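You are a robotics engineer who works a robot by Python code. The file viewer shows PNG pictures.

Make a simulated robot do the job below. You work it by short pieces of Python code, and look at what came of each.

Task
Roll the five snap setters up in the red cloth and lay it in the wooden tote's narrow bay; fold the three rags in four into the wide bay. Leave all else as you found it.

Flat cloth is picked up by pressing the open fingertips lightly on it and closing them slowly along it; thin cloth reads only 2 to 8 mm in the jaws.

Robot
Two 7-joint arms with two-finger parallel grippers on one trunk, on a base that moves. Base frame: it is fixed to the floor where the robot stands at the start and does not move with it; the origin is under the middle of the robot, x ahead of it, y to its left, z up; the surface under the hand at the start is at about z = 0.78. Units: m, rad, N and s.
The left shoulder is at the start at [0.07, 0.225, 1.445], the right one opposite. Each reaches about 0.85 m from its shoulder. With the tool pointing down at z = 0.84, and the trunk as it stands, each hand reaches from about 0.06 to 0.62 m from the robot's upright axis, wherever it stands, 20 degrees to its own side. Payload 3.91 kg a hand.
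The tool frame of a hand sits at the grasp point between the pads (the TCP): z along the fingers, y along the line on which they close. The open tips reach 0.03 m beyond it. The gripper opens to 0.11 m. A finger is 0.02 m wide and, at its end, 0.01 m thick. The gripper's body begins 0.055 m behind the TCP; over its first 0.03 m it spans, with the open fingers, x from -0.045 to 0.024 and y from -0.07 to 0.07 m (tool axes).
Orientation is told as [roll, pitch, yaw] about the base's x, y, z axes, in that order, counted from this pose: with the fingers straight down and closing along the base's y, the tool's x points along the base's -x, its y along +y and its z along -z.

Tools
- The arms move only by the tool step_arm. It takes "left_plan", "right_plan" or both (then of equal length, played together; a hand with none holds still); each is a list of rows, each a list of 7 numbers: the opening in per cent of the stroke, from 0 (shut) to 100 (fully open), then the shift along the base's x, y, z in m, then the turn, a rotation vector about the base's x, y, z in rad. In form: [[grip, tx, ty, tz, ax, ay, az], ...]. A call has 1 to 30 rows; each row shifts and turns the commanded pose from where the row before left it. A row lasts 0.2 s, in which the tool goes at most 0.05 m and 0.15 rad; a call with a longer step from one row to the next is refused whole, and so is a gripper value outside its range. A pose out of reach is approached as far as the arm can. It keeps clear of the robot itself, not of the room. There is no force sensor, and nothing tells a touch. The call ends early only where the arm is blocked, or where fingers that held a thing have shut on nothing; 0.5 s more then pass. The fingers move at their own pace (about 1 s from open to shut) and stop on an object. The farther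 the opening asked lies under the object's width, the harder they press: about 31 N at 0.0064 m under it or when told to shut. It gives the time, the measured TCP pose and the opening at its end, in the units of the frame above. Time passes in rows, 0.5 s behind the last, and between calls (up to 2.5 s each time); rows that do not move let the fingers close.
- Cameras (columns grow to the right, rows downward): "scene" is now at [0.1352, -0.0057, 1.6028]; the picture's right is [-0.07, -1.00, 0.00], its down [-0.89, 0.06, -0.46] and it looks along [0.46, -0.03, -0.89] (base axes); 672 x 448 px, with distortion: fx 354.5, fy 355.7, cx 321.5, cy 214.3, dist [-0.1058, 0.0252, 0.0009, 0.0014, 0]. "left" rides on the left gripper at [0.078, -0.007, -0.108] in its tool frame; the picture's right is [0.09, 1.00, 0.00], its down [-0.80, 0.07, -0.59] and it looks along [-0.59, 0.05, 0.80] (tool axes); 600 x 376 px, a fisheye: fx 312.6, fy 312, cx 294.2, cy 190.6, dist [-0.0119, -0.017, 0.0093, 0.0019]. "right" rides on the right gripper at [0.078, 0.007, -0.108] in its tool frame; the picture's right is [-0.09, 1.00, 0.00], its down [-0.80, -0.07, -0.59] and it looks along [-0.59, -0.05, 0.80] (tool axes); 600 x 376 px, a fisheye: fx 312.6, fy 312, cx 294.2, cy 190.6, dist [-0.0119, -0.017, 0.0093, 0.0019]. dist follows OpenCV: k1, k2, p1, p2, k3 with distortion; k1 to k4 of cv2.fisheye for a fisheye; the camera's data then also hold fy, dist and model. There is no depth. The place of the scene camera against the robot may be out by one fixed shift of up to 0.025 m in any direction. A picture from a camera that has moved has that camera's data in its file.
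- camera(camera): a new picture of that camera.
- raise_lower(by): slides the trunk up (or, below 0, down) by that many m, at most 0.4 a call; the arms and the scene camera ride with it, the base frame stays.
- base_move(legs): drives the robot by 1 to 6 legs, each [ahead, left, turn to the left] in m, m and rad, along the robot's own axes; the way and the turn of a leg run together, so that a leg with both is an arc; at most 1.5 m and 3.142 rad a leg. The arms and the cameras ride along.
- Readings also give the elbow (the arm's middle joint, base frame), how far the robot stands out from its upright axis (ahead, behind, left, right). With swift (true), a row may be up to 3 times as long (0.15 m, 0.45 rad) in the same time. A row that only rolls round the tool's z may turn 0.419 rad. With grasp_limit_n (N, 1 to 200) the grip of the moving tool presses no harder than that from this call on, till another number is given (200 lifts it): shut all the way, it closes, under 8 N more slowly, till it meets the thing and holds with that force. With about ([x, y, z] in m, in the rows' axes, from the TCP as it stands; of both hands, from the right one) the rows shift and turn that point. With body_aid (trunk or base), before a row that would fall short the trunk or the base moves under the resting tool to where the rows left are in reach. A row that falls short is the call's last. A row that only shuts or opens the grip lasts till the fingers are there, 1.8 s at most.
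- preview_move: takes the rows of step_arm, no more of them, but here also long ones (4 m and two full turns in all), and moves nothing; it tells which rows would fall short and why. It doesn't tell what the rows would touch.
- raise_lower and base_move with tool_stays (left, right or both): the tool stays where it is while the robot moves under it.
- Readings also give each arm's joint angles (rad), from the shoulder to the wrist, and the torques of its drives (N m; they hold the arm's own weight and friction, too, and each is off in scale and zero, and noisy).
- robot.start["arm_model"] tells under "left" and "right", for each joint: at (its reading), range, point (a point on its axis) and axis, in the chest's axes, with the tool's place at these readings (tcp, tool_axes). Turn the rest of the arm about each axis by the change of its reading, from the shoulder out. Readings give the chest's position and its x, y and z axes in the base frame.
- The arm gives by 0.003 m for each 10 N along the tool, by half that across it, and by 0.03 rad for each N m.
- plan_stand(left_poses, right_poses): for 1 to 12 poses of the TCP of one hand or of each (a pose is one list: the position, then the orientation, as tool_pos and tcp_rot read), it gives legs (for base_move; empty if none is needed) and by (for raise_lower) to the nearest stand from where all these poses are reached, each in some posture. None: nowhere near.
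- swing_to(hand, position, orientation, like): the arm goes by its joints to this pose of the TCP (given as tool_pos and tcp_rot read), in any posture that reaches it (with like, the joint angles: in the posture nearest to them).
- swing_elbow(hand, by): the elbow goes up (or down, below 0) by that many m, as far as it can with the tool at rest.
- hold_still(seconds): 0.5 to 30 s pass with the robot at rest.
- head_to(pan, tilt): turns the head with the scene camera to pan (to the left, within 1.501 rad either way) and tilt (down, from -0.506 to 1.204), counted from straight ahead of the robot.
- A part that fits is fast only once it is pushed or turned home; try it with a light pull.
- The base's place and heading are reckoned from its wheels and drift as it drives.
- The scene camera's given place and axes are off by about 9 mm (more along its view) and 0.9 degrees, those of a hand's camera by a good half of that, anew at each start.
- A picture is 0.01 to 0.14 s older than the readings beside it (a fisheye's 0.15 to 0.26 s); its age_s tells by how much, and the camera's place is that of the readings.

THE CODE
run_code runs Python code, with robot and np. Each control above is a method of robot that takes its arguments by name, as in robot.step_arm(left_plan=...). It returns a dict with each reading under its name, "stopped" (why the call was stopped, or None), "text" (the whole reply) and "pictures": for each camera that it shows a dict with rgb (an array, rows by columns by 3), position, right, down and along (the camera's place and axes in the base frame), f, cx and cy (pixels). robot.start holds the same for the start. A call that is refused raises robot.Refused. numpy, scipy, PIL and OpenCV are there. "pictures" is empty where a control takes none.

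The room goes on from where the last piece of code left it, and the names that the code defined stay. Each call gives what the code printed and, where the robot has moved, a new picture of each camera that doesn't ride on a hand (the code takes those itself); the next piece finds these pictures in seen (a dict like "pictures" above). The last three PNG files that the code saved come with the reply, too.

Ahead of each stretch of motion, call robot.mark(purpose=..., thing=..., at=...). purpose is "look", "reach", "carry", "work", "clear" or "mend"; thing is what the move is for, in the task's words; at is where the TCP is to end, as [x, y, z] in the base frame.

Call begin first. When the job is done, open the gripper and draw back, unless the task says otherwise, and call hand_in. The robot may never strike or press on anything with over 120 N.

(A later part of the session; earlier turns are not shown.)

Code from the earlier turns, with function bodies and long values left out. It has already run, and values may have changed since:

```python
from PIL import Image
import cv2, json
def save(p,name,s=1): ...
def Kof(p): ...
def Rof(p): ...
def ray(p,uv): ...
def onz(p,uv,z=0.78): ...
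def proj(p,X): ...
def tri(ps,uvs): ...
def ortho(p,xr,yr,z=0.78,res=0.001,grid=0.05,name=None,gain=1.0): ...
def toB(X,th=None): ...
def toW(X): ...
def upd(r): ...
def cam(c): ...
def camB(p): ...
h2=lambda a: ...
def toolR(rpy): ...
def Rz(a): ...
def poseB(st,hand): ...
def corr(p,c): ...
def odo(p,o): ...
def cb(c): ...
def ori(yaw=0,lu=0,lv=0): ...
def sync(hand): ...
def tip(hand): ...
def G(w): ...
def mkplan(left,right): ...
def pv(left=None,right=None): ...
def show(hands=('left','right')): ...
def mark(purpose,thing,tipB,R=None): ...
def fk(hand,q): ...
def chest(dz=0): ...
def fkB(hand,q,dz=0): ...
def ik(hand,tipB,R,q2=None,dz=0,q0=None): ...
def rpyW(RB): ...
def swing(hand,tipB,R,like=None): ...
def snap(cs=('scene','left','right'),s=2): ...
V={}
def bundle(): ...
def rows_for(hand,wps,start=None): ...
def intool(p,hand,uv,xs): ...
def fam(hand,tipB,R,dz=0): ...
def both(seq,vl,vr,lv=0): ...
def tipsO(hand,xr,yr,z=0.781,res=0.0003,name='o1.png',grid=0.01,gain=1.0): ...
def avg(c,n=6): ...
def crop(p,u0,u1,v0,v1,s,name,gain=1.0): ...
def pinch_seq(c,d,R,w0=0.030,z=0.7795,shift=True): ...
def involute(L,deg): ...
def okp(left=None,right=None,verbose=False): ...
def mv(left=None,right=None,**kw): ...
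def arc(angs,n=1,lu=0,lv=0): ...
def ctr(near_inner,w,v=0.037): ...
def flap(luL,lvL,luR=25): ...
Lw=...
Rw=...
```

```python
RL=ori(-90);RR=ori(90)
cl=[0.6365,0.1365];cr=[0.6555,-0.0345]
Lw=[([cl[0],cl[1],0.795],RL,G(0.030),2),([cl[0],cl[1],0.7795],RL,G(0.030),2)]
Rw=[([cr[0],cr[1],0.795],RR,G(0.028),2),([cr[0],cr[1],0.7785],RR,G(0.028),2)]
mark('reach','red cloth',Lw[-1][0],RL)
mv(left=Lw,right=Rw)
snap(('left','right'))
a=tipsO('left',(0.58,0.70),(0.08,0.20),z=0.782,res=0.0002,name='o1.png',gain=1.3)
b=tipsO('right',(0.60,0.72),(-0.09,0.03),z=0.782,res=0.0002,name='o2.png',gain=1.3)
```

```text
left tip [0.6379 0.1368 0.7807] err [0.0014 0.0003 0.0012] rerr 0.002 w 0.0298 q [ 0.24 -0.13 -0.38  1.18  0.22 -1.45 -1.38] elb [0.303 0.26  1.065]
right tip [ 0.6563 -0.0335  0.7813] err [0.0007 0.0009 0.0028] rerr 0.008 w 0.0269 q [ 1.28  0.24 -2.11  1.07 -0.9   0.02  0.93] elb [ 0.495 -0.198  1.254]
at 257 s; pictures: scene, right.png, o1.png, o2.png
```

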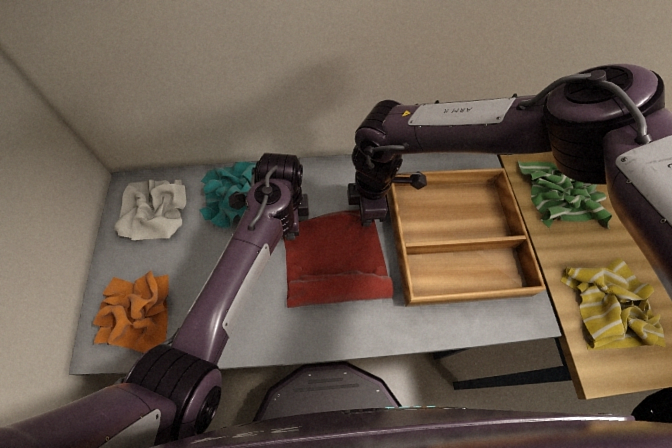

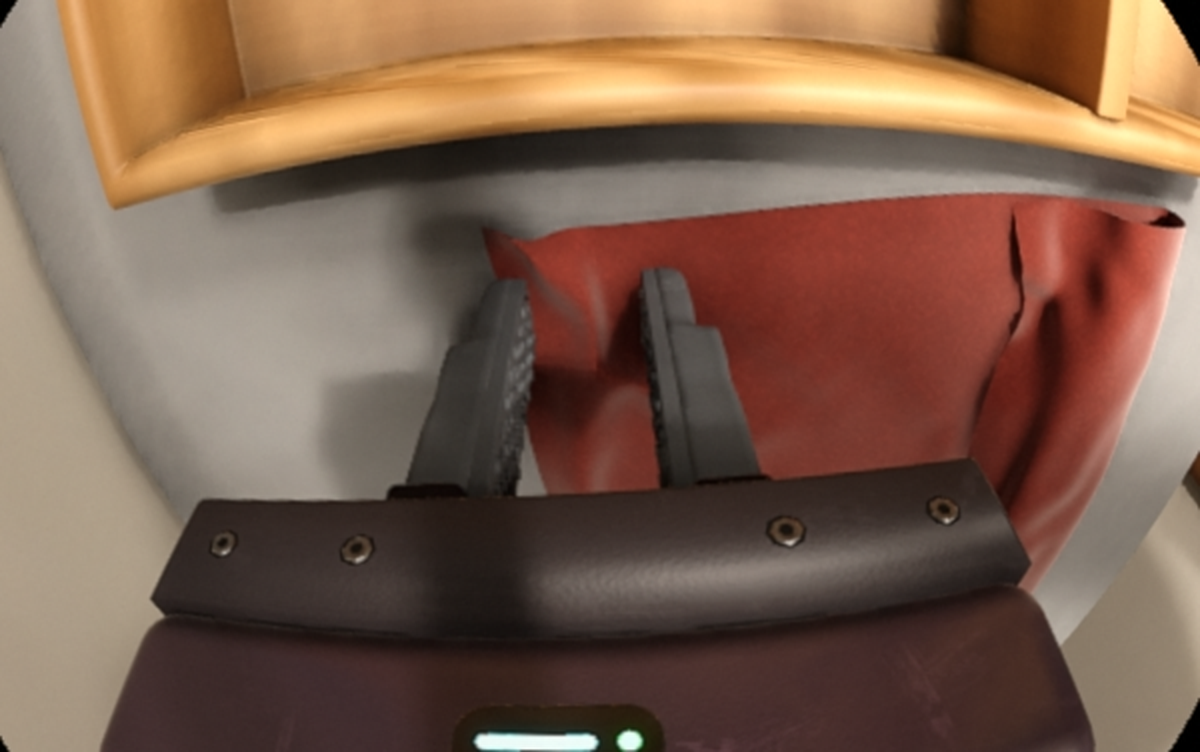

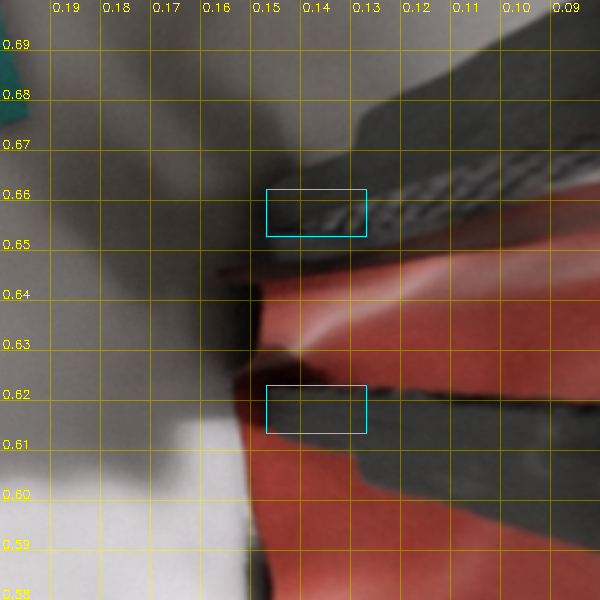

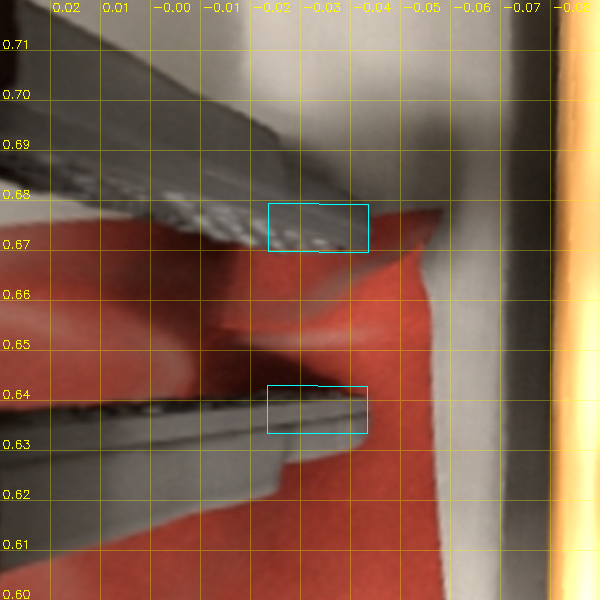

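```python
Lw=pinch_seq(cl,(-1,0),RL,0.030,0.7797);Rw=pinch_seq(cr,(-1,0),RR,0.027,0.7785)
mv(left=Lw,right=Rw)
snap(('left','right'))
a=tipsO('left',(0.58,0.70),(0.08,0.20),z=0.782,res=0.0002,name='o1.png',gain=1.3)
b=tipsO('right',(0.60,0.72),(-0.09,0.03),z=0.782,res=0.0002,name='o2.png',gain=1.3)
c=ortho(avg('scene',4),(0.40,0.72),(-0.10,0.20),z=0.783,res=0.0004,grid=0.02,name='o3.png',gain=1.4)
```

```text
left tip [0.6261 0.1358 0.7808] err [ 0.0031 -0.0007  0.0011] rerr 0.004 w 0.0022 q [ 0.2  -0.11 -0.4   1.24  0.22 -1.46 -1.38] elb [0.291 0.265 1.061]
right tip [ 0.6443 -0.0341  0.7813] err [0.0009 0.0002 0.0028] rerr 0.009 w 0.0065 q [ 1.28  0.27 -2.11  1.13 -0.89 -0.02  0.94] elb [ 0.494 -0.207  1.255]
at 259 s; pictures: scene, o1.png, o2.png, o3.png
```

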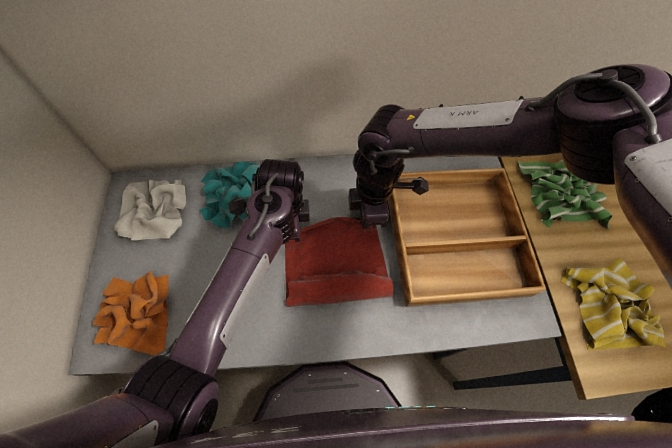

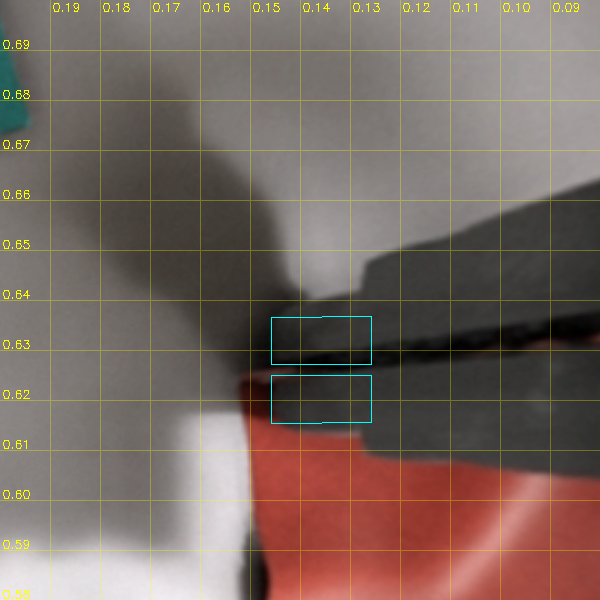

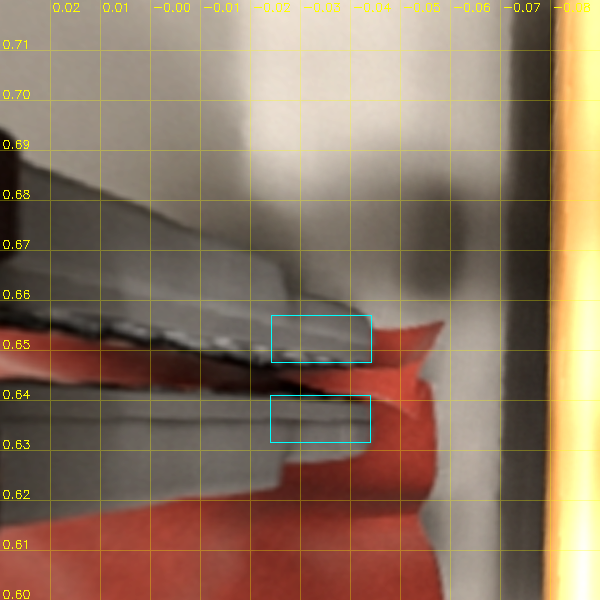

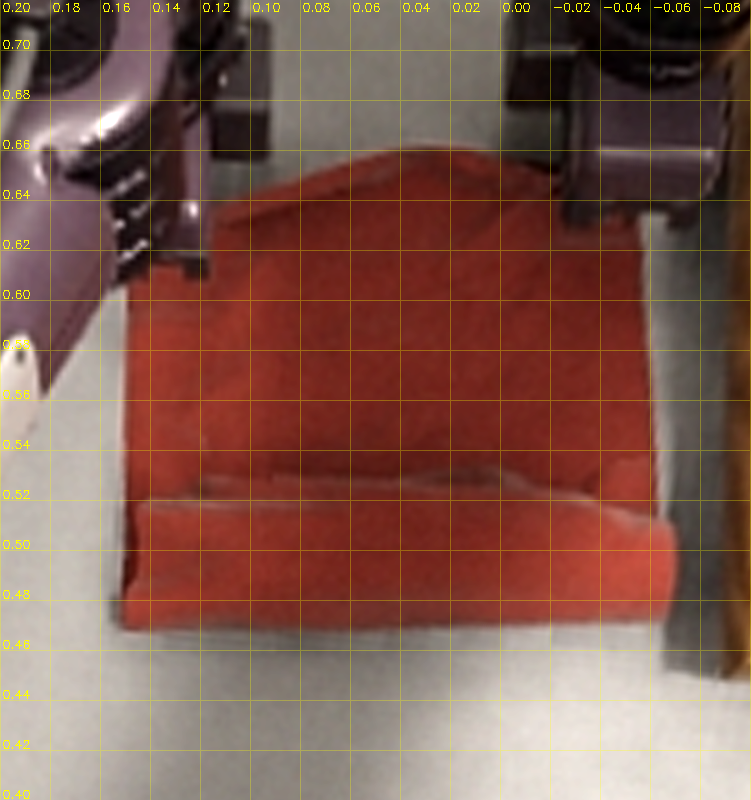

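```python
circ=[(0.48,0.7895,0.009),(0.4874,0.803,0.0105),(0.5026,0.803,0.0105),(0.5102,0.7895,0.0105)]
def minv(L,d):
    a=involute(L,d);return np.array([0.9902-a[0],a[1]])
def tailplan(luEnd=-30,LL=0.113,LR=0.130):
    Lw=[];Rw=[]
    for d,f,n in[(15,0,1),(32,0,1),(49,0,1),(66,0,1),(83,0.05,1),(100,0.12,1),(117,0.22,1),(134,0.35,1),(152,0.5,1),(170,0.68,1),(186,0.85,1)]:
        a=minv(LL,d);b=minv(LR,d)
        Lw.append(([a[0],0.136,a[1]],ori(-90,luEnd*f),0,n));Rw.append(([b[0],-0.034,b[1]],ori(90,luEnd*f),0,n))
    Lw.append(([Lw[-1][0][0]+0.004,0.136,0.791],ori(-90,luEnd),0,2));Rw.append(([Rw[-1][0][0]+0.003,-0.034,0.791],ori(90,luEnd),0,2))
    return Lw,Rw
Lw,Rw=tailplan()
for a,b in zip(Lw,Rw): print(np.round(a[0],4),np.round(b[0],4))
for lu in(-30,-20,-10):
    print(lu,okp(*tailplan(lu)))
```

```text
[0.6194 0.136  0.8094] [ 0.6358 -0.034   0.8138]
[0.6065 0.136  0.8391] [ 0.621  -0.034   0.8481]
[0.5861 0.136  0.8631] [ 0.5972 -0.034   0.8759]
[0.5602 0.136  0.8796] [ 0.5671 -0.034   0.8951]
[0.5313 0.136  0.8876] [ 0.5334 -0.034   0.9045]
[0.5022 0.136  0.8869] [ 0.4992 -0.034   0.9036]
[0.4762 0.136  0.8783] [ 0.4685 -0.034   0.8935]
[0.4575 0.136  0.865 ] [ 0.4457 -0.034   0.8773]
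[0.4435 0.136  0.8464] [ 0.4285 -0.034   0.8544]
[0.4362 0.136  0.8254] [ 0.4195 -0.034   0.8284]
[0.4354 0.136  0.8081] [ 0.4185 -0.034   0.8063]
[0.4394 0.136  0.791 ] [ 0.4215 -0.034   0.791 ]
-30 True
-20 True
-10 True
at 259 s; pictures: scene
```

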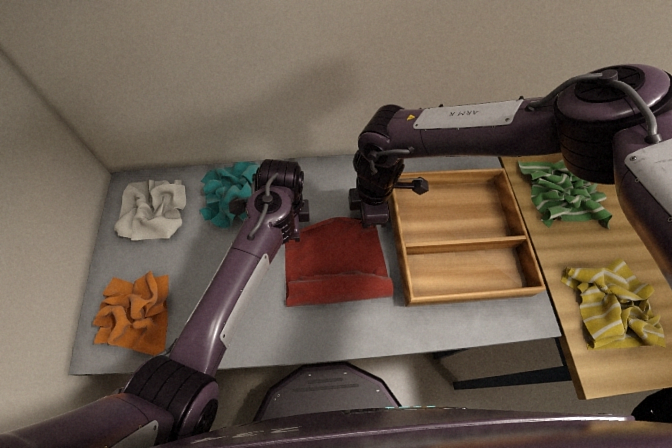

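```python
Lw,Rw=tailplan(-30)
Lw=[(a,b,c,2 if i in(0,5,6,7,8,9) else n) for i,(a,b,c,n) in enumerate(Lw)];Rw=[(a,b,c,2 if i in(0,5,6,7,8,9) else n) for i,(a,b,c,n) in enumerate(Rw)]
mark('work','red cloth',Lw[-1][0],Lw[-1][1])
mv(left=Lw[:10],right=Rw[:10])
LwE,RwE=Lw[10:],Rw[10:]
snap(('scene','left','right'))
```

```text
left tip [0.4376 0.1364 0.8252] err [ 0.0015  0.0007 -0.0002] rerr 0.010 w 0.0022 q [ 0.06  0.61 -1.32  2.01  0.56 -1.31 -0.75] elb [0.236 0.462 1.093]
right tip [ 0.4202 -0.0334  0.8298] err [0.0006 0.0005 0.0014] rerr 0.010 w 0.0062 q [ 1.23  0.5  -2.29  2.11 -0.82 -1.05  1.44] elb [ 0.466 -0.273  1.245]
at 263 s; pictures: scene, scene.png, left.png, right.png
```

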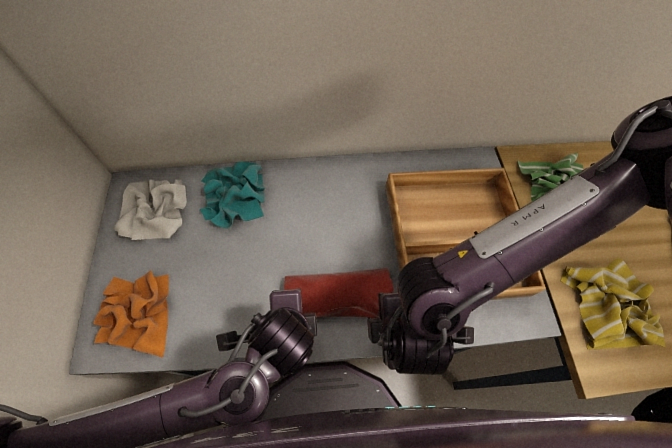

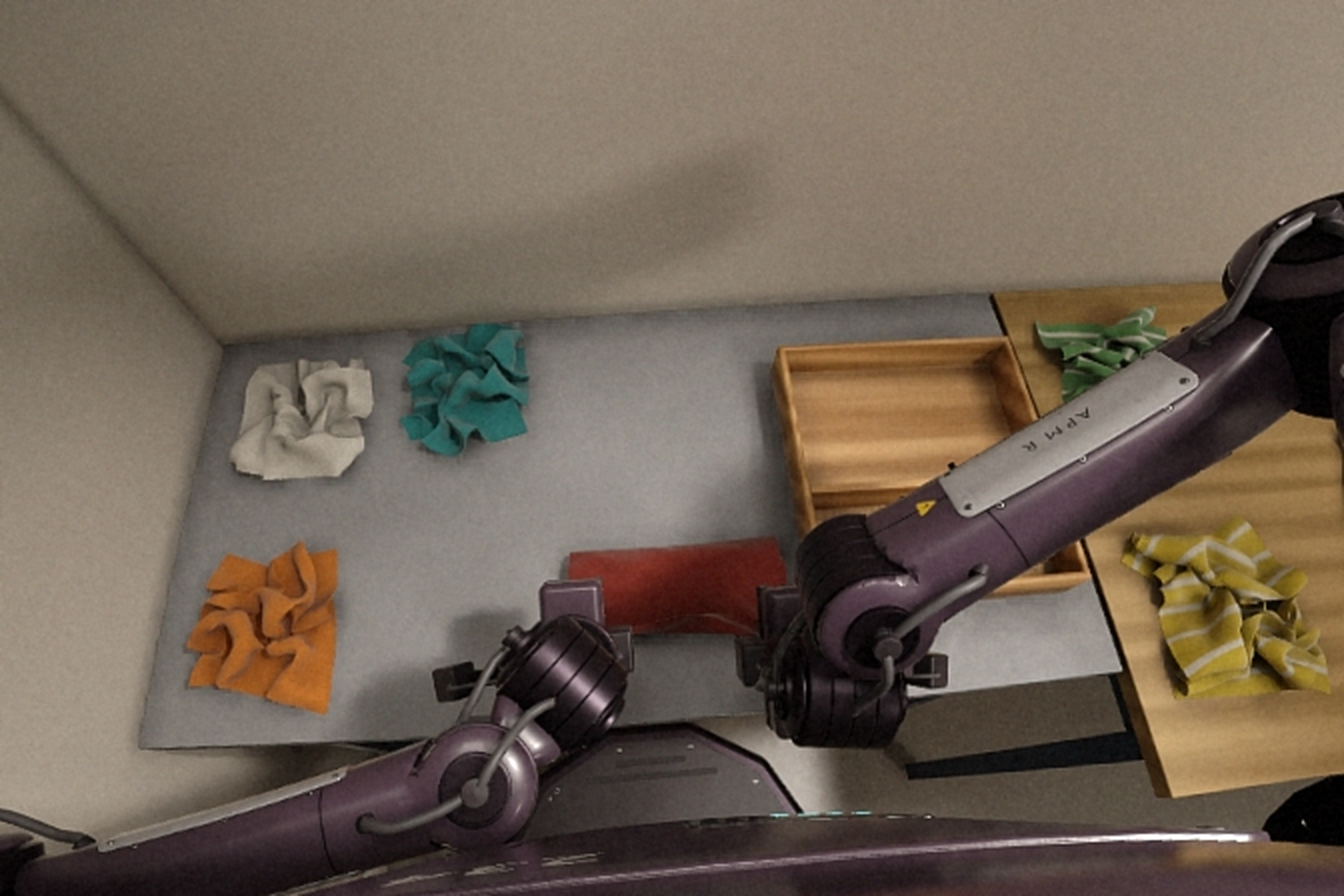

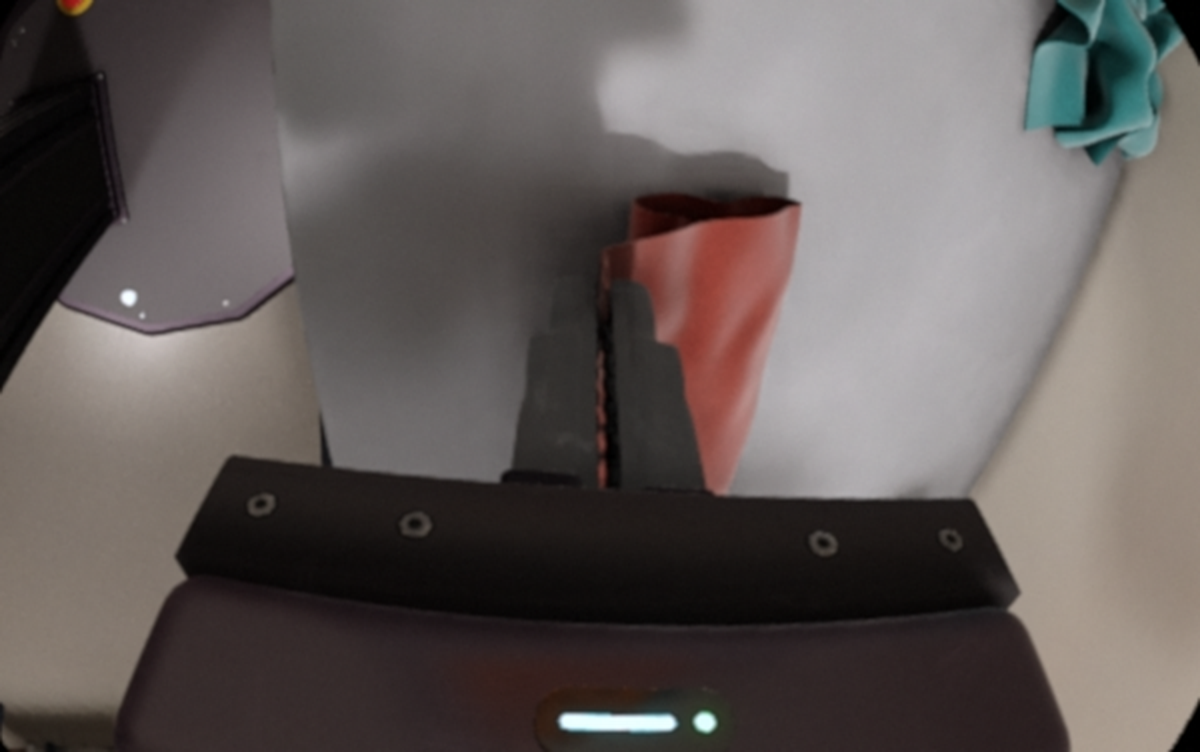

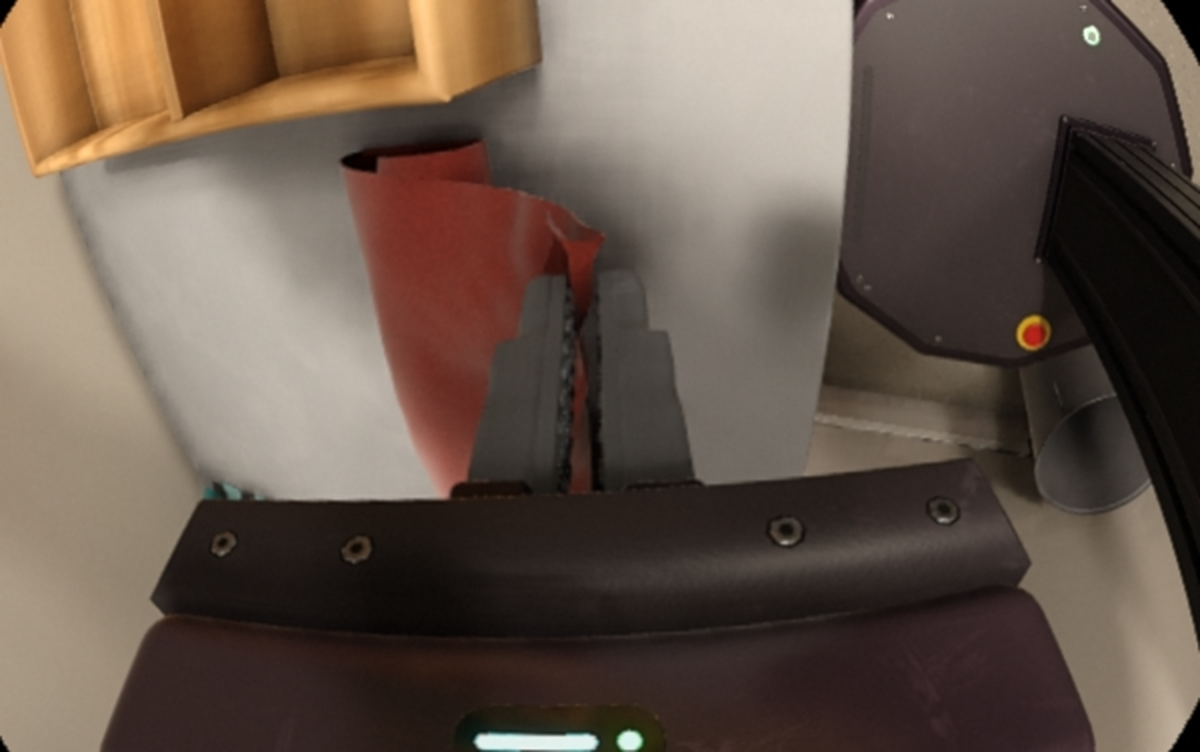

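```python
c=ortho(avg('scene',4),(0.40,0.60),(-0.10,0.20),z=0.80,res=0.0003,grid=0.01,name='o3.png',gain=1.4)
a=tipsO('left',(0.40,0.58),(0.02,0.20),z=0.795,res=0.0003,name='o1.png',gain=1.3)
b=tipsO('right',(0.40,0.58),(-0.09,0.09),z=0.795,res=0.0003,name='o2.png',gain=1.3)
```

```text
at 263 s; pictures: o3.png, o1.png, o2.png
```

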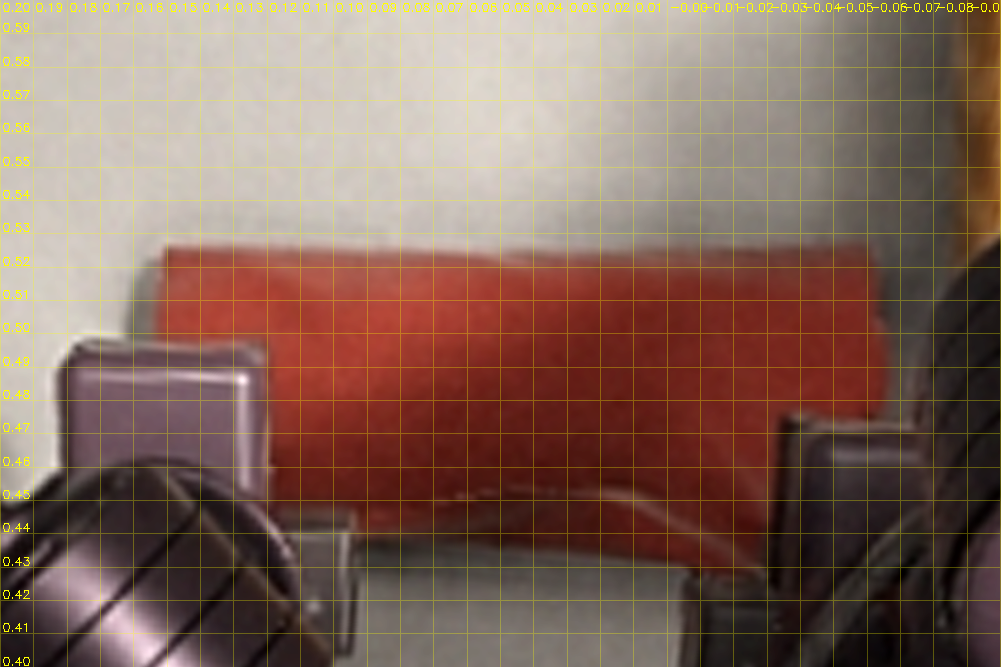

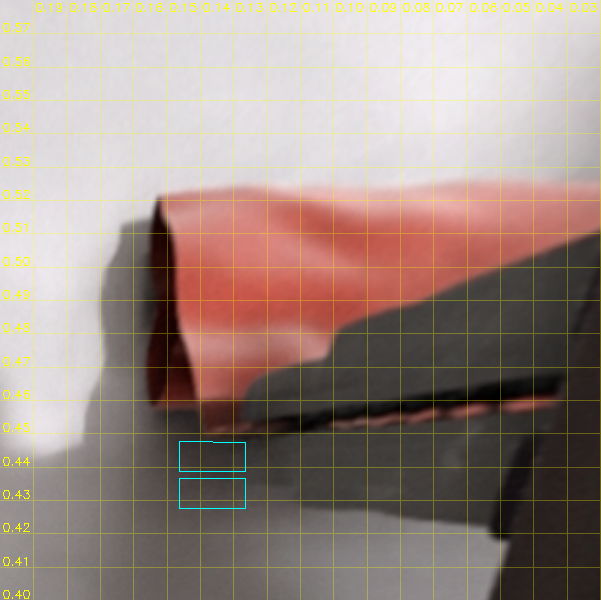

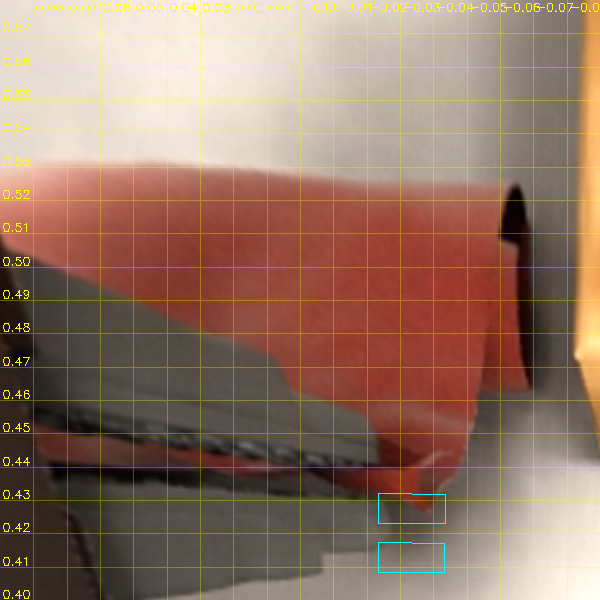

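```python
Lw=[([0.4345,0.136,0.808],ori(-90,-25.5),0,1),([0.437,0.136,0.790],ori(-90,-30),0,2),([0.4345,0.136,0.790],ori(-90,-30),G(0.012),2),([0.427,0.136,0.793],ori(-90,-30),G(0.016),2),([0.412,0.138,0.806],ori(-90,-28),G(0.02),2),([0.405,0.15,0.84],ori(-90,-18),G(0.03),2)]
Rw=[([0.418,-0.034,0.806],ori(90,-25.5),0,1),([0.420,-0.034,0.790],ori(90,-30),0,2),([0.4175,-0.034,0.790],ori(90,-30),G(0.016),2),([0.410,-0.034,0.793],ori(90,-30),G(0.02),2),([0.396,-0.034,0.806],ori(90,-28),G(0.024),2),([0.395,-0.03,0.84],ori(90,-18),G(0.03),2)]
print(okp(Lw,Rw,True))
mark('work','red cloth',Lw[1][0],Lw[1][1])
mv(left=Lw[:2],right=Rw[:2],quiet=True)
mark('clear','red cloth',Lw[-1][0],Lw[-1][1])
mv(left=Lw[2:],right=Rw[2:])
snap(('scene','left','right'))
```

```text
PREVIEW 11 every row is in reach
True
left tip [0.406  0.1508 0.8405] err [0.0008 0.0008 0.0005] rerr 0.005 w 0.0298 q [ 0.1   0.68 -1.44  2.11  0.69 -1.36 -0.78] elb [0.242 0.481 1.106]
right tip [ 0.3945 -0.03    0.8409] err [-0.0007 -0.      0.0009] rerr 0.007 w 0.0302 q [ 1.02  0.62 -2.06  2.16 -1.   -1.13  1.37] elb [ 0.427 -0.304  1.207]
at 268 s; pictures: scene, scene.png, left.png, right.png
```

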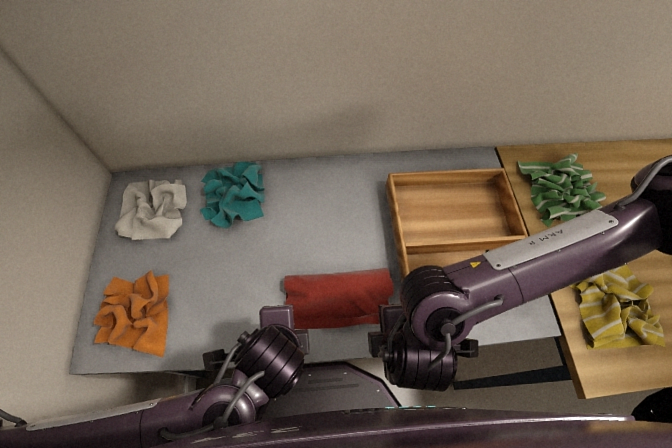

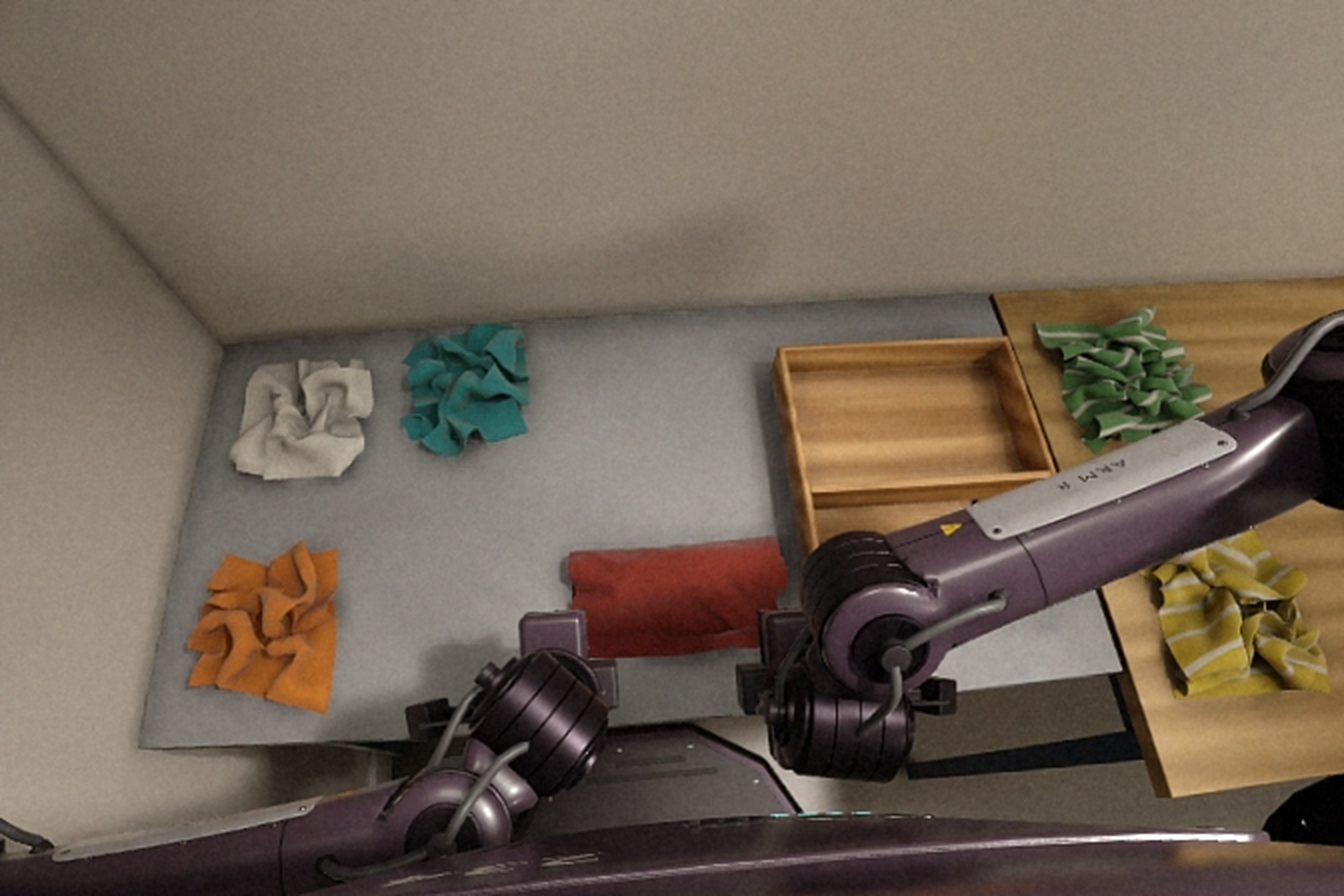

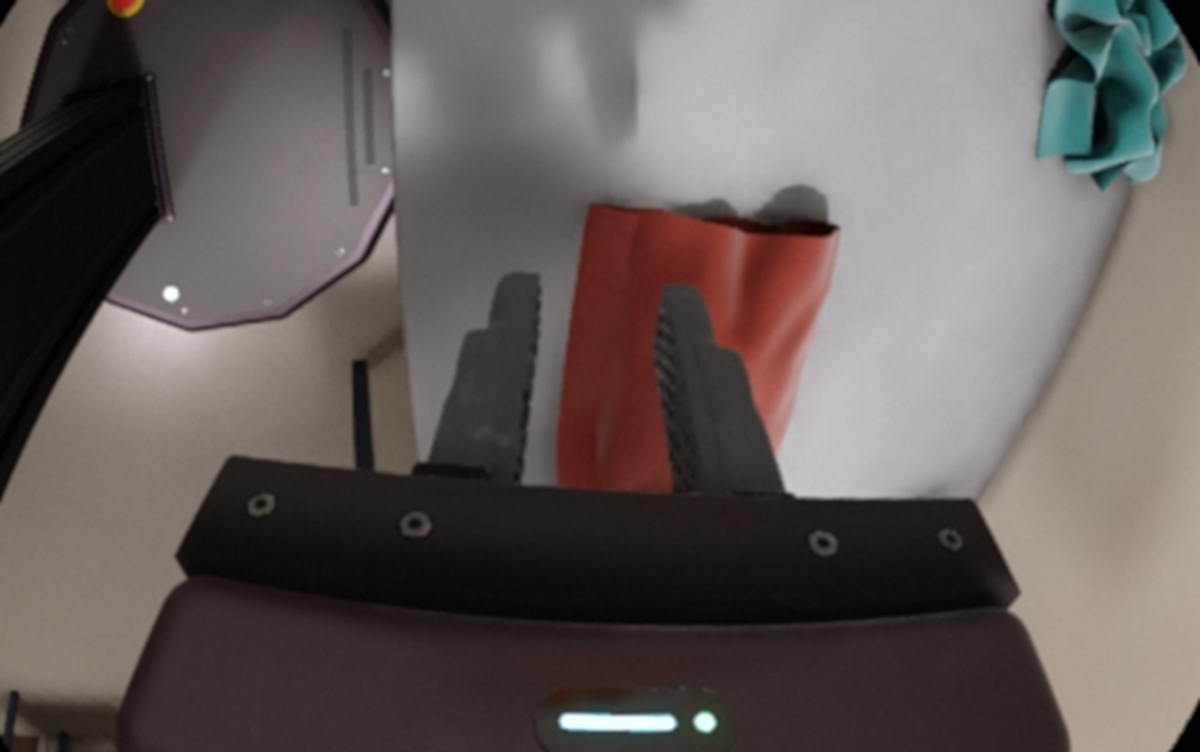

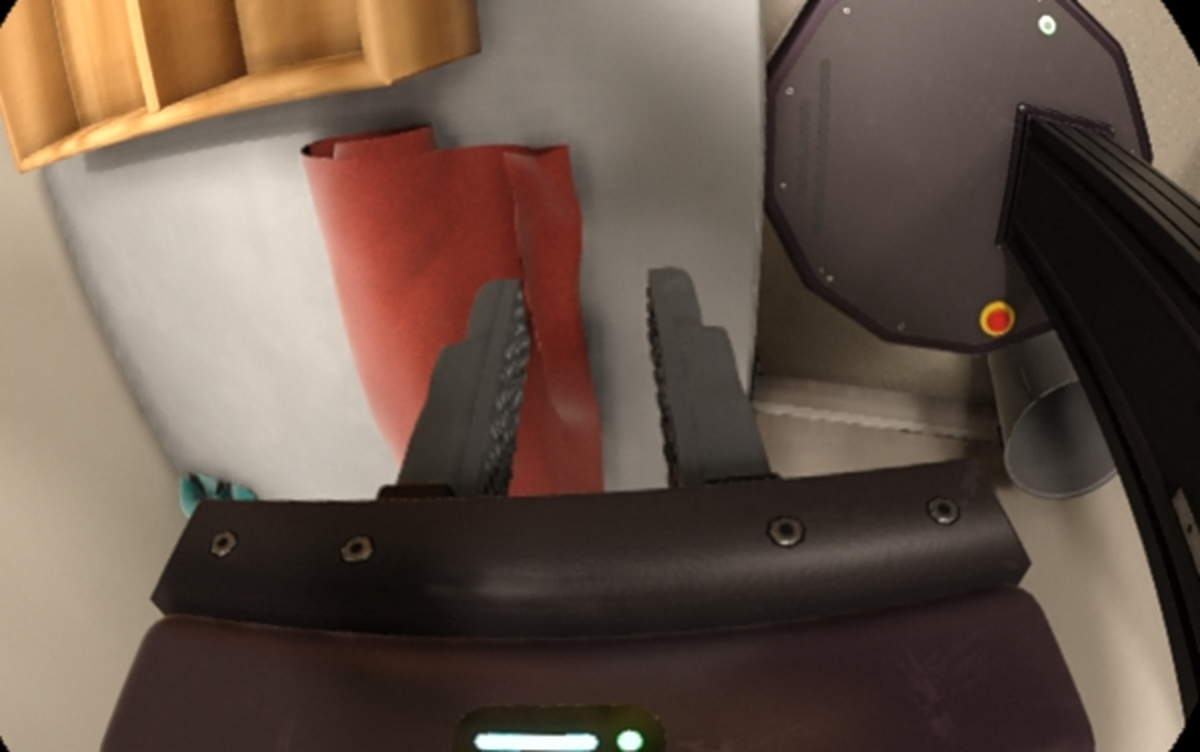

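```python
c=ortho(avg('scene',4),(0.38,0.60),(-0.10,0.20),z=0.79,res=0.0003,grid=0.01,name='o3.png',gain=1.4)
a=tipsO('left',(0.38,0.58),(0.0,0.20),z=0.785,res=0.0003,name='o1.png',gain=1.3)
b=tipsO('right',(0.38,0.58),(-0.09,0.11),z=0.785,res=0.0003,name='o2.png',gain=1.3)
```

```text
at 268 s; pictures: o3.png, o1.png, o2.png
```

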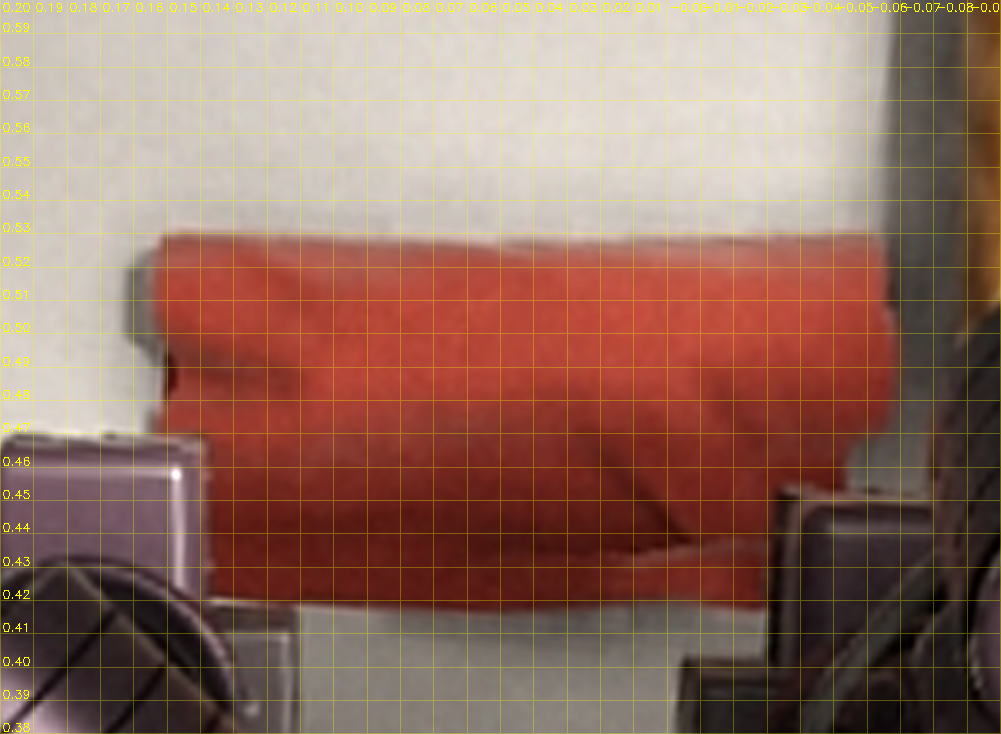

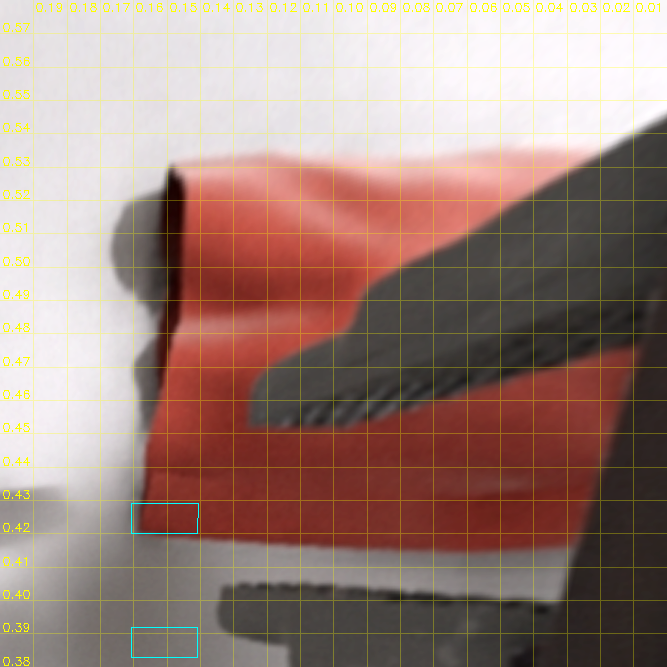

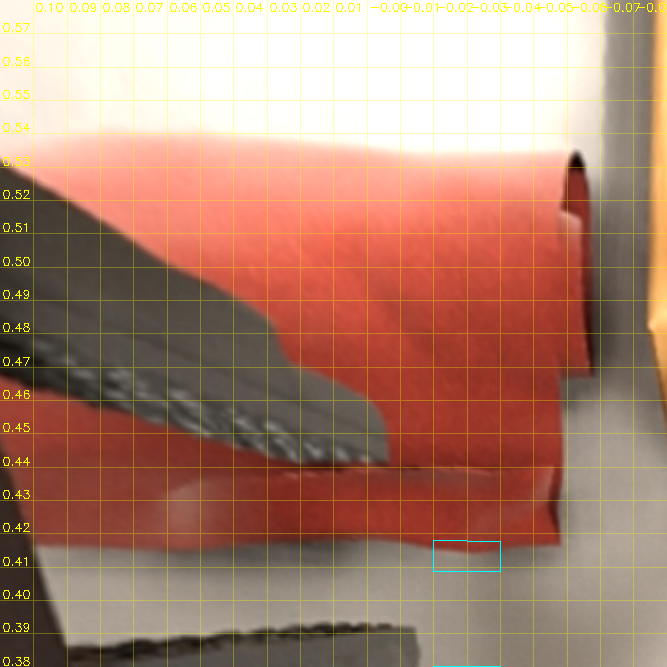

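```python
def drawlines(p,polys,name,s=2,gain=1.0,box=None):
    im=cv2.resize(np.clip(p['rgb']*gain,0,255).astype(np.uint8),None,fx=s,fy=s,interpolation=cv2.INTER_CUBIC)
    for P in polys:
        P=np.array(P,float);pts=np.concatenate([np.linspace(P[i],P[i+1],12) for i in range(len(P)-1)])
        uv=(proj(p,pts)+0.5)*s-0.5
        cv2.polylines(im,[uv.round().astype(np.int32)],False,(0,255,255),1)
    if box: im=im[box[2]*s:box[3]*s,box[0]*s:box[1]*s]
    Image.fromarray(im).save(name)
def rect(u0,u1,v0,v1,z): return [[u0,v0,z],[u1,v0,z],[u1,v1,z],[u0,v1,z],[u0,v0,z]]
TOTE=[rect(0.447,0.736,-0.365,-0.088,0.832),rect(0.457,0.555,-0.356,-0.098,0.832),rect(0.563,0.727,-0.356,-0.098,0.832)]
drawlines(V['right'],TOTE,'c1.png',4,1.0,(0,260,0,110))
drawlines(V['scene'],TOTE,'c2.png',5,1.2,(370,560,155,320))
R9=ori(90)
reach=[([0.44,0.0,0.862],ori(90,-10),G(0.06),2),([0.485,0.04,0.85],R9,G(0.08),2),([0.494,0.043,0.82],R9,G(0.08),2),([0.494,0.043,0.7805],R9,G(0.08),3)]
hop=[([0.495,0.043,0.80],R9,0,1),([0.50,0.04,0.84],R9,0,1),([0.51,0.025,0.88],R9,0,1),([0.525,-0.005,0.912],R9,0,1),([0.555,-0.14,0.925],R9,0,3),([0.565,-0.20,0.912],R9,0,2),([0.56,-0.227,0.885],R9,0,1),([0.53,-0.227,0.862],R9,0,1),([0.507,-0.227,0.845],R9,0,1),([0.506,-0.227,0.79],R9,0,2)]
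print(okp(None,reach+hop,True))
```

```text
long rows right 0.0506 0.087
PREVIEW 23 every row is in reach
True
at 268 s; pictures: scene, c1.png, c2.png
```

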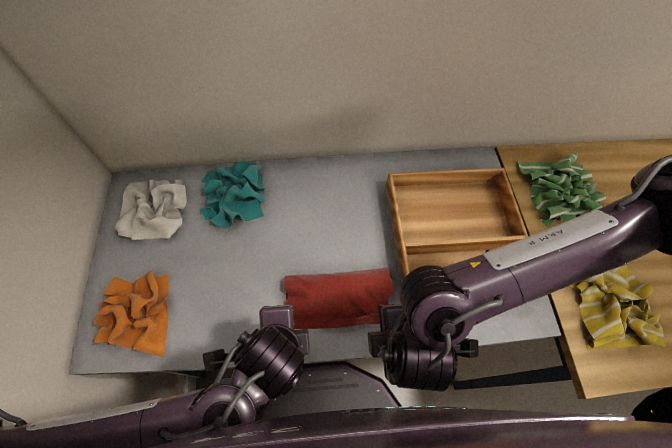

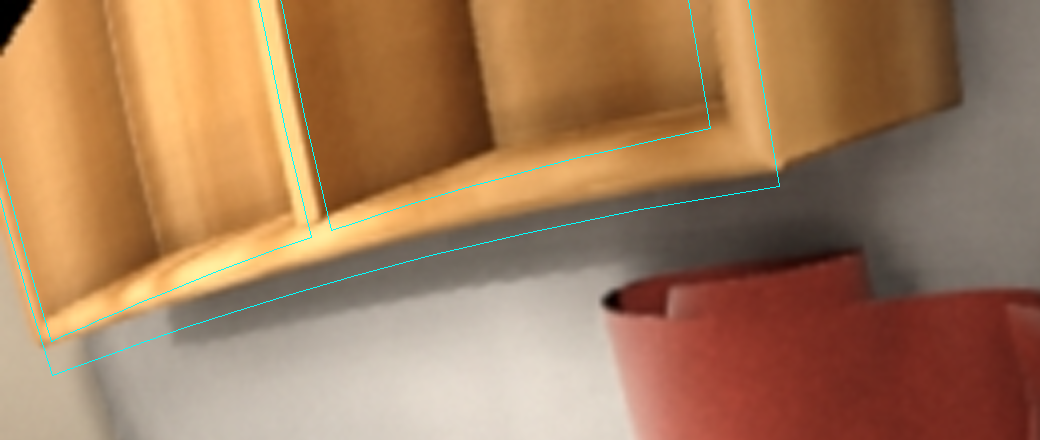

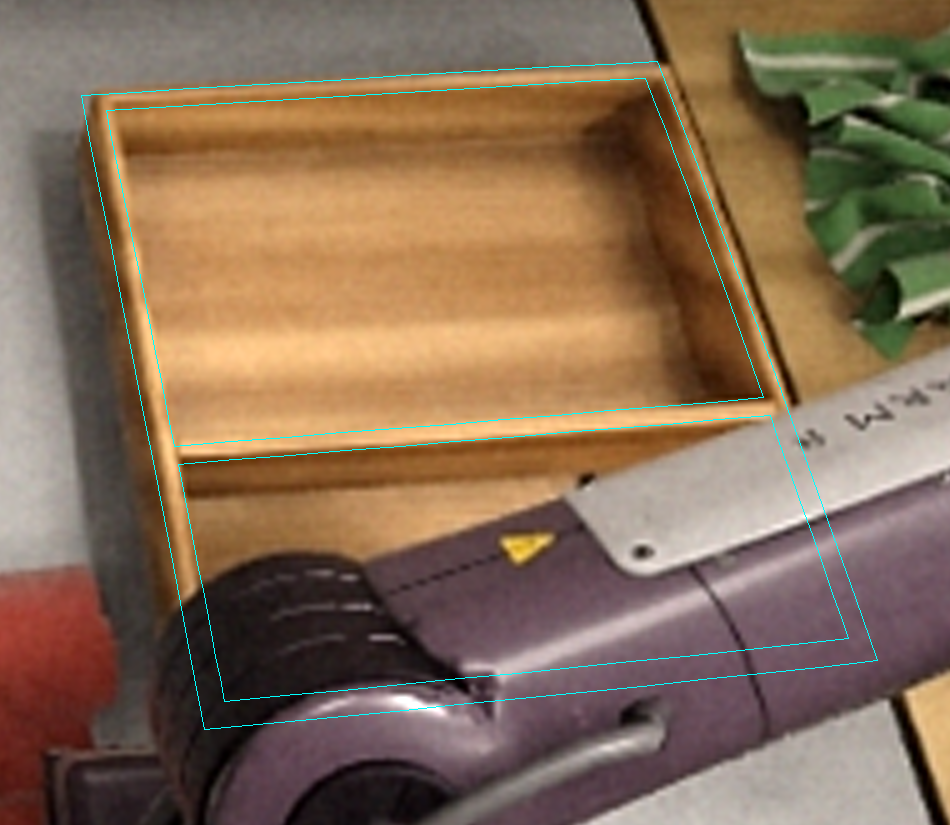

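```python
Lw=[([0.45,0.21,0.88],ori(-90,-12),G(0.03),2),([0.55,0.27,0.90],ori(-90,-6),G(0.03),3),([0.64,0.29,0.90],ori(-90,-4),G(0.03),3)]
reach=[([0.44,0.0,0.862],ori(90,-10),G(0.06),2),([0.485,0.04,0.85],R9,G(0.08),2),([0.494,0.043,0.825],R9,G(0.08),2)]
print(okp(Lw,reach,True))
mark('reach','red cloth',[0.494,0.043,0.781],R9)
mv(left=Lw,right=reach)
snap(('scene','left','right'))
b=tipsO('right',(0.40,0.58),(-0.09,0.11),z=0.795,res=0.0003,name='o2.png',gain=1.3)
```

```text
PREVIEW 8 every row is in reach
True
left tip [0.6411 0.2907 0.8992] err [ 0.001   0.0008 -0.0008] rerr 0.005 w 0.0298 q [ 0.12  0.04 -0.13  1.7   0.29 -1.75 -1.74] elb [0.27  0.316 1.053]
right tip [0.4945 0.0429 0.8257] err [ 0.0003 -0.0001  0.0007] rerr 0.004 w 0.0802 q [ 1.1   0.36 -1.8   1.66 -1.2  -0.48  1.27] elb [ 0.47  -0.23   1.214]
at 270 s; pictures: scene, left.png, right.png, o2.png
```

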